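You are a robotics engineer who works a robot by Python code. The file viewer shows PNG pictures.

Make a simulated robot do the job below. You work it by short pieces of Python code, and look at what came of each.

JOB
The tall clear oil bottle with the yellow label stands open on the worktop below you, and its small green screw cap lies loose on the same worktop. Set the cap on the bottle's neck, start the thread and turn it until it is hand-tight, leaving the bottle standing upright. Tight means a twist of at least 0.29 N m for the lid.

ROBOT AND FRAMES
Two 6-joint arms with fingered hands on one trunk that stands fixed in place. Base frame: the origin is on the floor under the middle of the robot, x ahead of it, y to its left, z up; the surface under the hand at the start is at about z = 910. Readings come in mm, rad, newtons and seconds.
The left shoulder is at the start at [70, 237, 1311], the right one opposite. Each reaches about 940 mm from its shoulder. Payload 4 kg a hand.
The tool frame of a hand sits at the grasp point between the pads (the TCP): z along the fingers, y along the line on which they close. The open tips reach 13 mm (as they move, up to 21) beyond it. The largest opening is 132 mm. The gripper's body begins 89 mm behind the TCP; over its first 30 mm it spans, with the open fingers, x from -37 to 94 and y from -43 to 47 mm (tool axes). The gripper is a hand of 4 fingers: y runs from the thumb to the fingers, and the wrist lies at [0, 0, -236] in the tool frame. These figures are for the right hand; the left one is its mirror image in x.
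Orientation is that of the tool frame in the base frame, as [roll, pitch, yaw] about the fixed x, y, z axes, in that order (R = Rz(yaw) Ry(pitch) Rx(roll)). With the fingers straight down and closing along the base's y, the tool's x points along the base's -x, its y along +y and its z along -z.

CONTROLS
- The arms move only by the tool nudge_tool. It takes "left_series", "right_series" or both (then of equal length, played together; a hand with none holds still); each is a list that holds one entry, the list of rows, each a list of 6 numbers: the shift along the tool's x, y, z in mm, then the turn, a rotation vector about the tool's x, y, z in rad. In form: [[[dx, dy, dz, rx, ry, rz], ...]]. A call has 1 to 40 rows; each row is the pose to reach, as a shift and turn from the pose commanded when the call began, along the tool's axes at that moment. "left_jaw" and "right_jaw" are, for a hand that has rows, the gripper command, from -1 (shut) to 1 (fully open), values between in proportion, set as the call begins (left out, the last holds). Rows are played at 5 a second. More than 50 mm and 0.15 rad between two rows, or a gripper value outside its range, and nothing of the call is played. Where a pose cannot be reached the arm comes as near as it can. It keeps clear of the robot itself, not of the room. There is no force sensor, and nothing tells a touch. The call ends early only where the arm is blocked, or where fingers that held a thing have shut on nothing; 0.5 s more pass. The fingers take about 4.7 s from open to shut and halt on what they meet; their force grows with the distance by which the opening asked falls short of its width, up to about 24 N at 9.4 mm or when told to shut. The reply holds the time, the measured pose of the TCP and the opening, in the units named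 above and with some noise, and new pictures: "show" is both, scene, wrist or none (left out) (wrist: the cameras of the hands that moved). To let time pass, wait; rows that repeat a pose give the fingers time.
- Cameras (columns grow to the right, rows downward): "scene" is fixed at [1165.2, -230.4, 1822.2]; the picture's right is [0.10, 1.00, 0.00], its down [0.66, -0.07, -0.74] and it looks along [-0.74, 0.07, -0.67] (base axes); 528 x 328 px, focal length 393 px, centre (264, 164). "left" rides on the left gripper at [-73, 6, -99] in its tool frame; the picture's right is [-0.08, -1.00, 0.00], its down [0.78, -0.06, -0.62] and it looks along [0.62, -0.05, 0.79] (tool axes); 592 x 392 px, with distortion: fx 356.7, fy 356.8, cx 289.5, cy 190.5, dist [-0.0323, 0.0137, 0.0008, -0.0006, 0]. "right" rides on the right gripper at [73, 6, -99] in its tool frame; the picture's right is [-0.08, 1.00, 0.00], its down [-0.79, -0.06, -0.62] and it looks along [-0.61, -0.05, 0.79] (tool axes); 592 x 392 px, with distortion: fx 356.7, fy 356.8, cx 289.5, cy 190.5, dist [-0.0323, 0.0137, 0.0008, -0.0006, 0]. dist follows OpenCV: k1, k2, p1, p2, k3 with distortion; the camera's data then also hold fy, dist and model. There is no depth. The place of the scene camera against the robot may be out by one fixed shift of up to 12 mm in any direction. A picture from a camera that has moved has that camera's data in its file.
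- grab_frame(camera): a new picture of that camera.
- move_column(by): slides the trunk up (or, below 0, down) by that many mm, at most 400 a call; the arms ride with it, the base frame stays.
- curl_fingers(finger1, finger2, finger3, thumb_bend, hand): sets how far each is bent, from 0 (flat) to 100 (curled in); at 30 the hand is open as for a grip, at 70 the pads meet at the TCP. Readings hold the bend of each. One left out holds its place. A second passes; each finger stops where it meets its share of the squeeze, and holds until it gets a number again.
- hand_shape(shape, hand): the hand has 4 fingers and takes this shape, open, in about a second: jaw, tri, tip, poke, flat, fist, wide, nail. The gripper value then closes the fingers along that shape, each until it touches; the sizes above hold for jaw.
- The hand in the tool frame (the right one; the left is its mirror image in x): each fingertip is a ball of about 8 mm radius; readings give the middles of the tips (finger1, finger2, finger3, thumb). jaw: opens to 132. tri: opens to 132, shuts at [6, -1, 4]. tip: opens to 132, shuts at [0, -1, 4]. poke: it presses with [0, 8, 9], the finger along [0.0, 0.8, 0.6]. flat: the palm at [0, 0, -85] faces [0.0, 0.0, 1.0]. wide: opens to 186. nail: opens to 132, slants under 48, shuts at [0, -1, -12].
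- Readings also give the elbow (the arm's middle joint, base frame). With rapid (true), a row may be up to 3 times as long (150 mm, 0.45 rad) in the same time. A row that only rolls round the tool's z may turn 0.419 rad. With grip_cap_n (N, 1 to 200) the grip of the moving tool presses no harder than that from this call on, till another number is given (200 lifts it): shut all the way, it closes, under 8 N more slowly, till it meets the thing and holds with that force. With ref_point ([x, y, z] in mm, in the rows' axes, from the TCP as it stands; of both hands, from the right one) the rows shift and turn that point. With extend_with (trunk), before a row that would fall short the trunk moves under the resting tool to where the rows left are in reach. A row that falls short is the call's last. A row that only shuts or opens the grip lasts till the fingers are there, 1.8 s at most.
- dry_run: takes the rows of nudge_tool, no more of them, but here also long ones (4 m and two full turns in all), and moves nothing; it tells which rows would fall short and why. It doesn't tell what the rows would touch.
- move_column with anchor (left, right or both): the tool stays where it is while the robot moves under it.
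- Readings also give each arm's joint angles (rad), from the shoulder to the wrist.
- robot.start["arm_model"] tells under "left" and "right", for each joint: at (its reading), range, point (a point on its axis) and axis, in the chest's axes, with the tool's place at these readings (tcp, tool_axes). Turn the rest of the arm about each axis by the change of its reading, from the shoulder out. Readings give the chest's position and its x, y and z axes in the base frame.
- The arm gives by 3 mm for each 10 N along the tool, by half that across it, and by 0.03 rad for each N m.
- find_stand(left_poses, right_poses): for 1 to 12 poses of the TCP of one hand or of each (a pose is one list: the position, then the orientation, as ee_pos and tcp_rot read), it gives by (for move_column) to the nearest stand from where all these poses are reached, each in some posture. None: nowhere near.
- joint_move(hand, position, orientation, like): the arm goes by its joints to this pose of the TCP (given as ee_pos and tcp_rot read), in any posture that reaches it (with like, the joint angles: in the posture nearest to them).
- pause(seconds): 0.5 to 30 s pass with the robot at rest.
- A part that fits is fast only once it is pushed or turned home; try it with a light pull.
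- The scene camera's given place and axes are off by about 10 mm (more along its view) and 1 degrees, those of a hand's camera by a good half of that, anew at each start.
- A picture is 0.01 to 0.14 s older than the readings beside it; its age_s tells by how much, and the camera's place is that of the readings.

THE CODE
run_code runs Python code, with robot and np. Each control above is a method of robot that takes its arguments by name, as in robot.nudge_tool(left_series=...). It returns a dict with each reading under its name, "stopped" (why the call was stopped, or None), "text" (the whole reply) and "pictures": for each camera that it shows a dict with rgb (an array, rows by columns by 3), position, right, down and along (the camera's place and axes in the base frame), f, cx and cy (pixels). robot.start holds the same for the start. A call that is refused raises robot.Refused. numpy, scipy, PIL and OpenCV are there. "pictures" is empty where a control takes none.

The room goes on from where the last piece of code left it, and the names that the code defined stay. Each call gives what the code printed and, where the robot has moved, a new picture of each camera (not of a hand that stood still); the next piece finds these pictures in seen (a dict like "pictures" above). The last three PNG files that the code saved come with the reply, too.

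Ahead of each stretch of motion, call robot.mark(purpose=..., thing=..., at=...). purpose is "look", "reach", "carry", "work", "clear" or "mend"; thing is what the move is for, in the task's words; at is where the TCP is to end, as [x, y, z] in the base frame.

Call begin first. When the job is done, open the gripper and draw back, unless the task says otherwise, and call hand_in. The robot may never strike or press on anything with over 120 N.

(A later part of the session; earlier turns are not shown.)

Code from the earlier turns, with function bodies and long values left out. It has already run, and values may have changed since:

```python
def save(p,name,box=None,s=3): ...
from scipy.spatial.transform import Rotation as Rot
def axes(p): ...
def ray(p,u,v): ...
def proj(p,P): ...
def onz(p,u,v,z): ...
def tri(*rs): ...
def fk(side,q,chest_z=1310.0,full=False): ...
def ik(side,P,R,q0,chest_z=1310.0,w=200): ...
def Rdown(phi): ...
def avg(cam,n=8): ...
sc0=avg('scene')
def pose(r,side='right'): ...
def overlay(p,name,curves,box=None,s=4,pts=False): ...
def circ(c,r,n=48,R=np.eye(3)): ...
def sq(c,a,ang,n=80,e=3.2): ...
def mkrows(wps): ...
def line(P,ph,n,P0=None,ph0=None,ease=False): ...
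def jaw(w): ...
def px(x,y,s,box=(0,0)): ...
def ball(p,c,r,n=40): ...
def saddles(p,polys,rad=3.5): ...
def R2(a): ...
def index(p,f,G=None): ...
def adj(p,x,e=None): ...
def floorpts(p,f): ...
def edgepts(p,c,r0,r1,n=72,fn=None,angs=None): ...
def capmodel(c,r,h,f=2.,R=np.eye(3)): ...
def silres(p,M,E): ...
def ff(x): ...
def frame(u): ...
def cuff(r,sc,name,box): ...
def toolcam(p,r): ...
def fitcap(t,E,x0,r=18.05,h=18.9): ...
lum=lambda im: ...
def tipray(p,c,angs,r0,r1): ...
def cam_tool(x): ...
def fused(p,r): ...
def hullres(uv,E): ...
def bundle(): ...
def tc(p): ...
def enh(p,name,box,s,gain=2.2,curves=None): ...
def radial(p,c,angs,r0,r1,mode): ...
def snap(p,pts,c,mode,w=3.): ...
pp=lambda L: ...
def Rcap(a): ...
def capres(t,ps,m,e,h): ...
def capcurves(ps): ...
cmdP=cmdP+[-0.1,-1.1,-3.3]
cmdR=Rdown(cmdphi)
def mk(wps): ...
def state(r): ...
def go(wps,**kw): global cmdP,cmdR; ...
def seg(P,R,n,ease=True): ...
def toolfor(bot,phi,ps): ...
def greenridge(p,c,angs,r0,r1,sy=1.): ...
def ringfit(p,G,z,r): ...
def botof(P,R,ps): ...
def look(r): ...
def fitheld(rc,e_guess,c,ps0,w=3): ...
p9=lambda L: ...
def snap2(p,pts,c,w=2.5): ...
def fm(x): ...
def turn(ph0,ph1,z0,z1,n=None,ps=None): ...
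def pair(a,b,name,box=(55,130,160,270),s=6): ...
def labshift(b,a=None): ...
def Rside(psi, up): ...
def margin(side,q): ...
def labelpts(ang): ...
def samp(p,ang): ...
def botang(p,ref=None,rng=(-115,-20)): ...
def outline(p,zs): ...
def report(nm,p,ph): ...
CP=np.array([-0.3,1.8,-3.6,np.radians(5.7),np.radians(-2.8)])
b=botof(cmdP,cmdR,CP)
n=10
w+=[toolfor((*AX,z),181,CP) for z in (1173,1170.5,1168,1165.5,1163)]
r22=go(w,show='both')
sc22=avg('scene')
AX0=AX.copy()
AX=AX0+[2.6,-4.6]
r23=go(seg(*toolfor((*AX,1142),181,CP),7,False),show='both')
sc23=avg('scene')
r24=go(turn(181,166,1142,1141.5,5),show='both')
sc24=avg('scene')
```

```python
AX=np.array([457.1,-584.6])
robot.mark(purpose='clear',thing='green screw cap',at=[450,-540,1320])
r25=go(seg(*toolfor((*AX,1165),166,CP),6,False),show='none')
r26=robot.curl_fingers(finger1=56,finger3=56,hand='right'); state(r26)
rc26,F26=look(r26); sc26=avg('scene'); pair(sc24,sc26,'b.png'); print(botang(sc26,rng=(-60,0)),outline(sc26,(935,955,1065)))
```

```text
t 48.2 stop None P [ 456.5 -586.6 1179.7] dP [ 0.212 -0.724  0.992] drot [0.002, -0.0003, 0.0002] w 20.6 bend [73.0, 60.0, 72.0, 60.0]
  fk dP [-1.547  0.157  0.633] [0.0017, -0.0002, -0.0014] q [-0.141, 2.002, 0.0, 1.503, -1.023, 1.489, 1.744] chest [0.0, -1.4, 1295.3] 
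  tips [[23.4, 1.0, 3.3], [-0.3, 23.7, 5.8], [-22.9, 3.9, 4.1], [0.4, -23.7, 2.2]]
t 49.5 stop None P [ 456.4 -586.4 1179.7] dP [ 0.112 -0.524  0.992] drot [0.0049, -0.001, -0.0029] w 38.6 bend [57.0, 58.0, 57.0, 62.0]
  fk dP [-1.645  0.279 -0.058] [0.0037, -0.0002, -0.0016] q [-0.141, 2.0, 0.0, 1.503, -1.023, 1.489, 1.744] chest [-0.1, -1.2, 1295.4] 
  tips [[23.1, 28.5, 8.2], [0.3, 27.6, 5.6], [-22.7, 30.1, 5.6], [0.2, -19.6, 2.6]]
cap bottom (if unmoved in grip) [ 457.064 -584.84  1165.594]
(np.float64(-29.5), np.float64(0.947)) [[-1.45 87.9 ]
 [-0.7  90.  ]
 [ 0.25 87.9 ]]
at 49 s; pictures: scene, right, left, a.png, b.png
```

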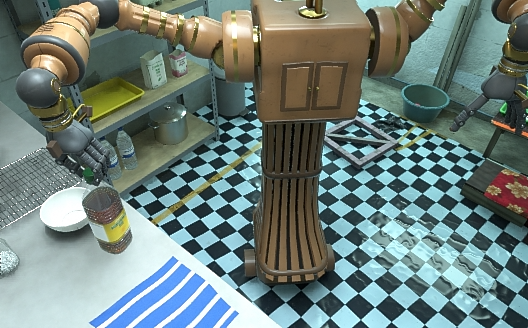

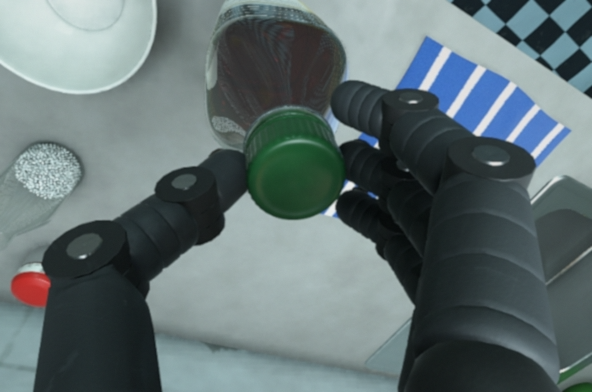

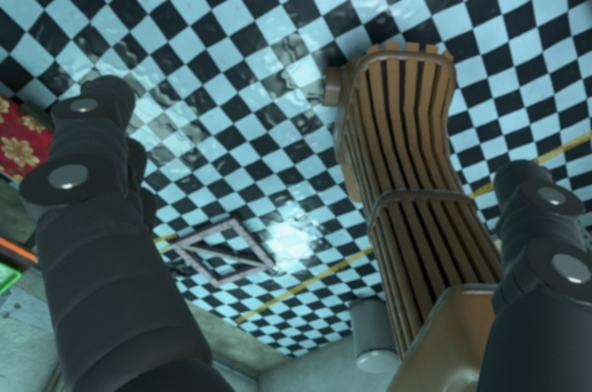

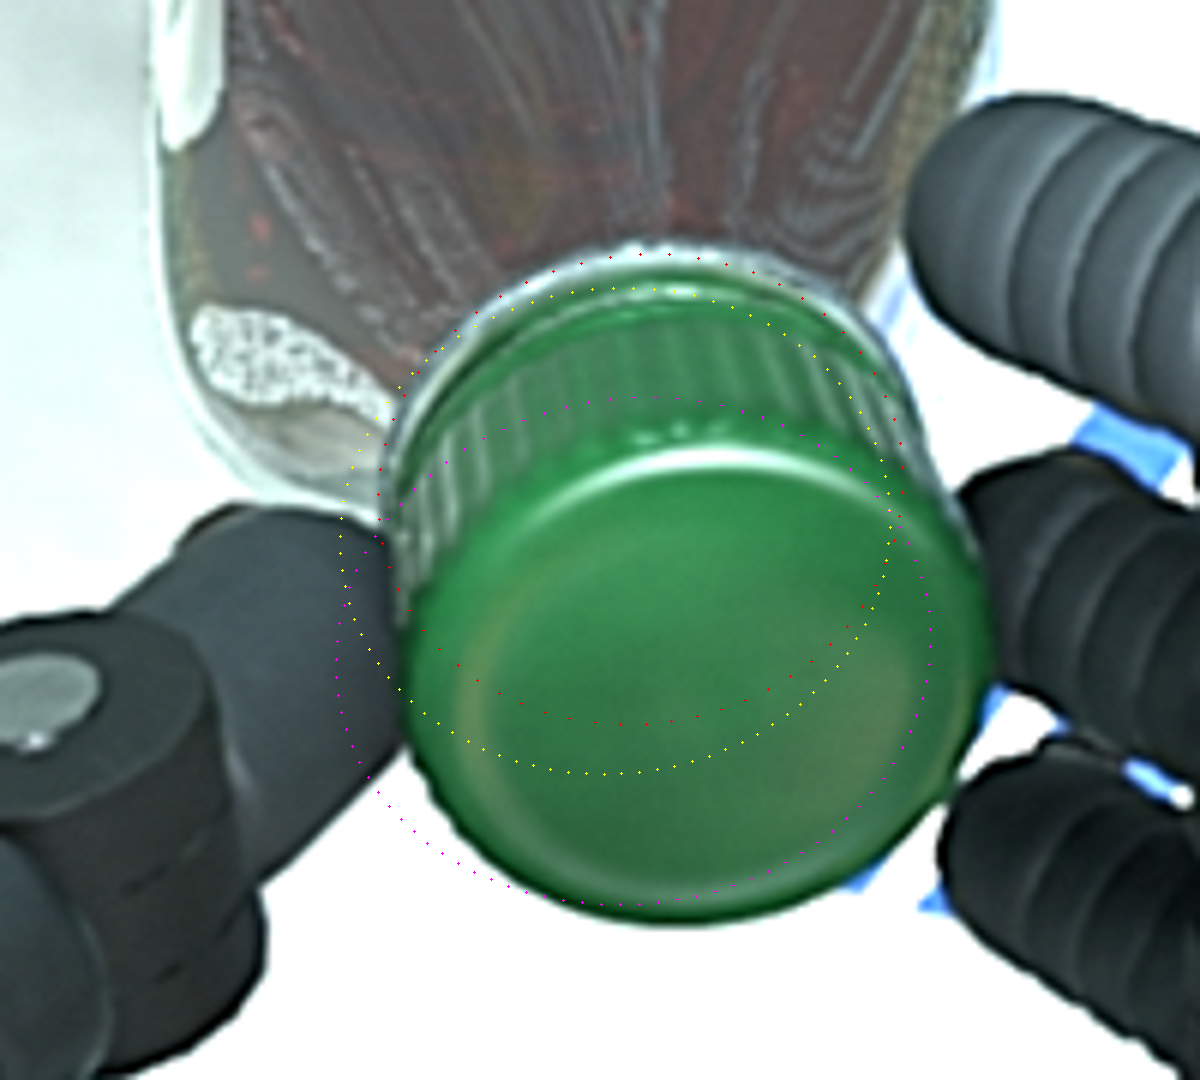

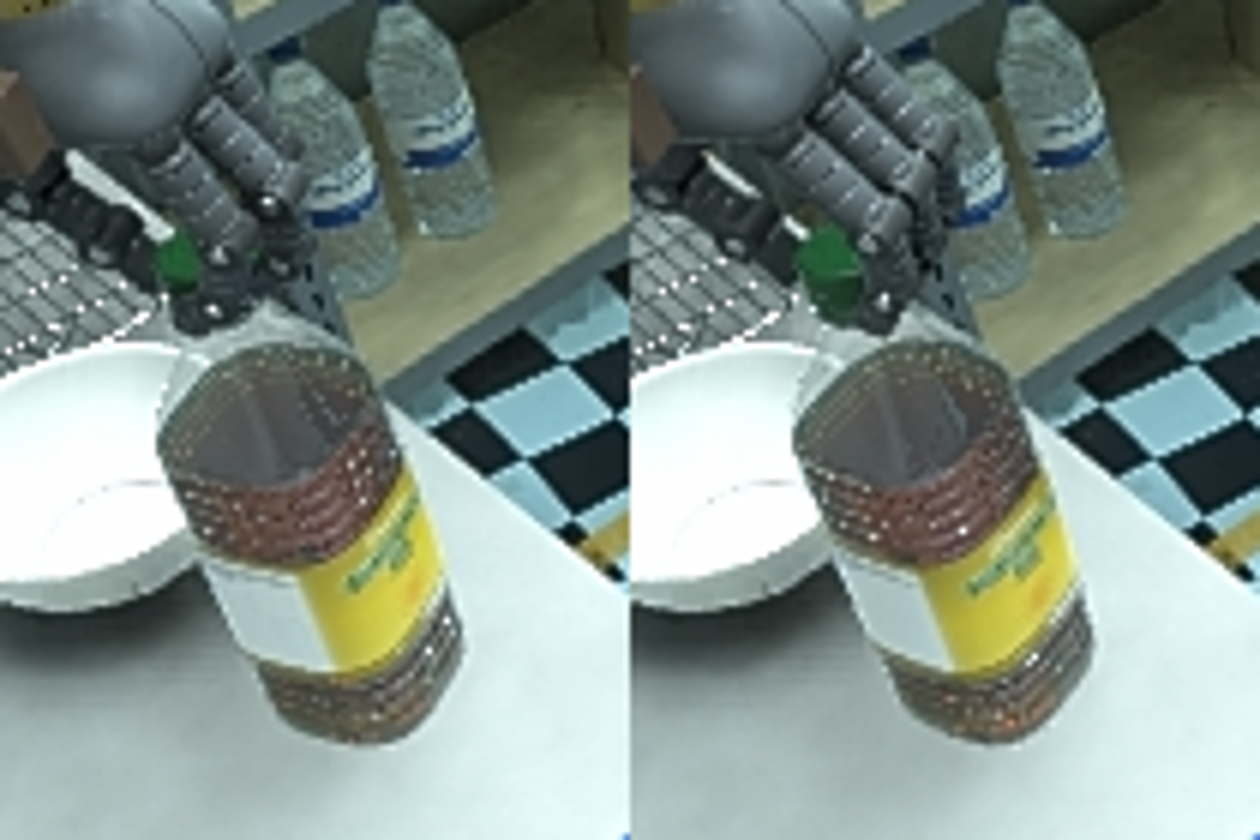

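```python
robot.mark(purpose='clear',thing='green screw cap',at=[450,-560,1320])
v=Rot.from_matrix(cmdR.T@Rdown(166)).as_rotvec()
w=[(cmdP.copy(),cmdR.copy())]
for d_,s_ in[((0,0,10),0),((0,0,30),.05),((-1,3,60),.25),((-3,11,95),.55),((-5,20,125),.85),((-6,26,141),1)]:
    w.append((cmdP+d_,cmdR@Rot.from_rotvec(v*s_).as_matrix()))
rows=mk(w); rows[0]=[0.]*6
d=robot.dry_run(right_series=[rows])['text']; print(d)
if d.startswith('every'):
    r27=robot.nudge_tool(right_series=[rows[:1]],right_jaw=1); state(r27)
    if r27['right_width']>55:
        r28=go(w[1:],show='both')
    sc28=avg('scene'); pair(sc0,sc28,'a.png',(40,150,160,290),6); save(sc28,'b.png',(70,155,115,200),20)
    print(botang(sc28,rng=(-60,0)),outline(sc28,(935,955,1065)))
```

```text
every row is in reach
right fingertips at the last pose, as now bent (base frame): [[434.0, -527.0, 1314.0], [457.0, -532.0, 1315.0], [479.0, -536.0, 1315.0], [445.0, -579.0, 1319.0]]
t 51.2 stop None P [ 453.9 -585.8 1178.8] dP [-2.388  0.076  0.092] drot [0.0049, -0.001, -0.0029] w 131.9 bend [30.0, 30.0, 29.0, 30.0]
  fk dP [-1.547  0.157  0.633] [0.0017, -0.0001, -0.0024] q [-0.141, 2.002, 0.0, 1.503, -1.023, 1.489, 1.745] chest [-0.1, 0.2, 1295.6] 
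  tips [[23.0, 73.7, 6.5], [0.2, 74.2, 5.3], [-23.0, 74.9, 5.5], [0.0, -75.0, 4.5]]
t 52.9 stop None P [ 450.7 -559.5 1319.9] dP [0.412 0.376 0.192] drot [-0.0006, 0.0001, -0.0032] w 131.9 bend [30.0, 29.0, 29.0, 29.0]
  fk dP [-0.515  1.151 -0.306] [-0.0003, -0.0021, -0.0027] q [-0.044, 2.281, 0.0, 1.468, -0.86, 1.592, 1.74] chest [0.0, 0.2, 1295.6] 
  tips [[23.4, 73.5, 4.7], [0.2, 74.2, 5.3], [-23.2, 74.5, 5.1], [-0.1, -76.1, 4.1]]
(np.float64(-30.0), np.float64(0.93)) [[-2.25 87.3 ]
 [-1.9  88.8 ]
 [-1.8  87.2 ]]
at 53 s; pictures: scene, right, a.png, b.png
```

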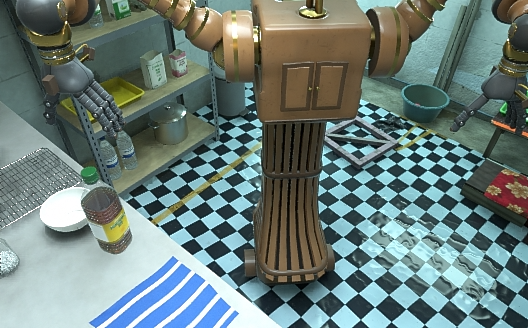

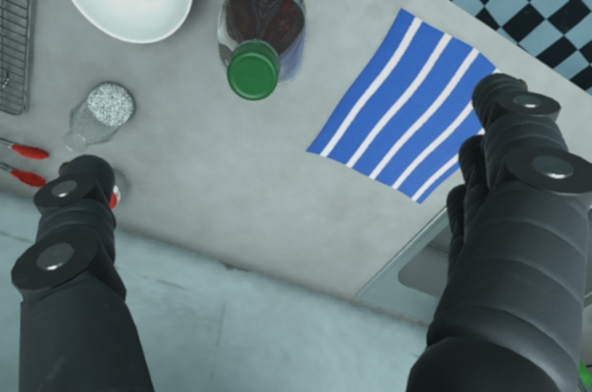

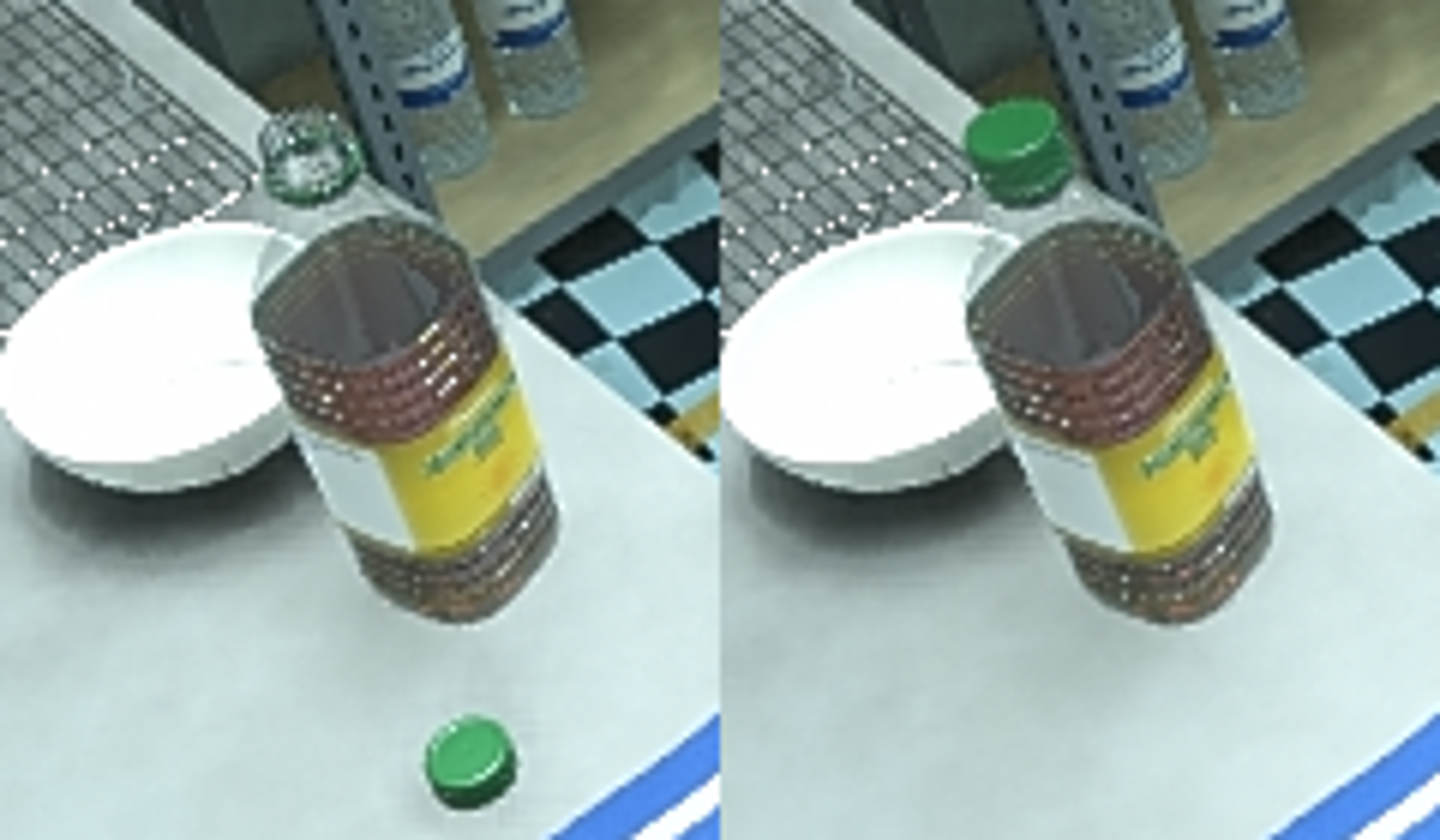

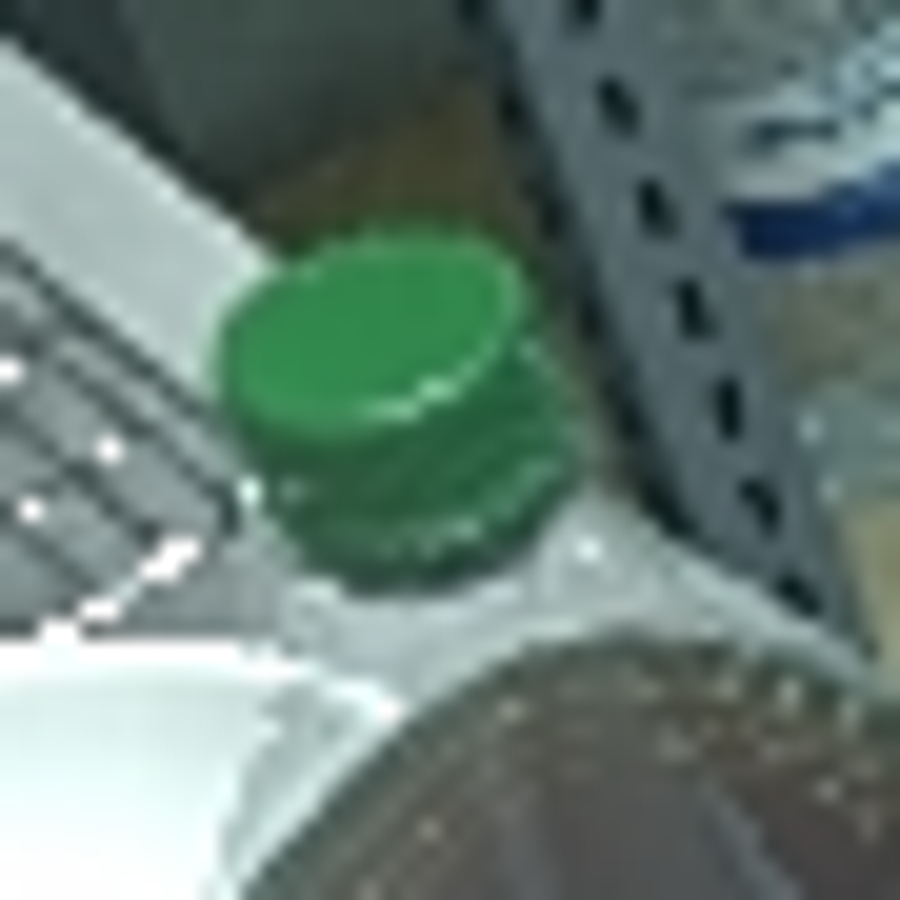

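Request:
hand_in()

```text
Handed in.
```

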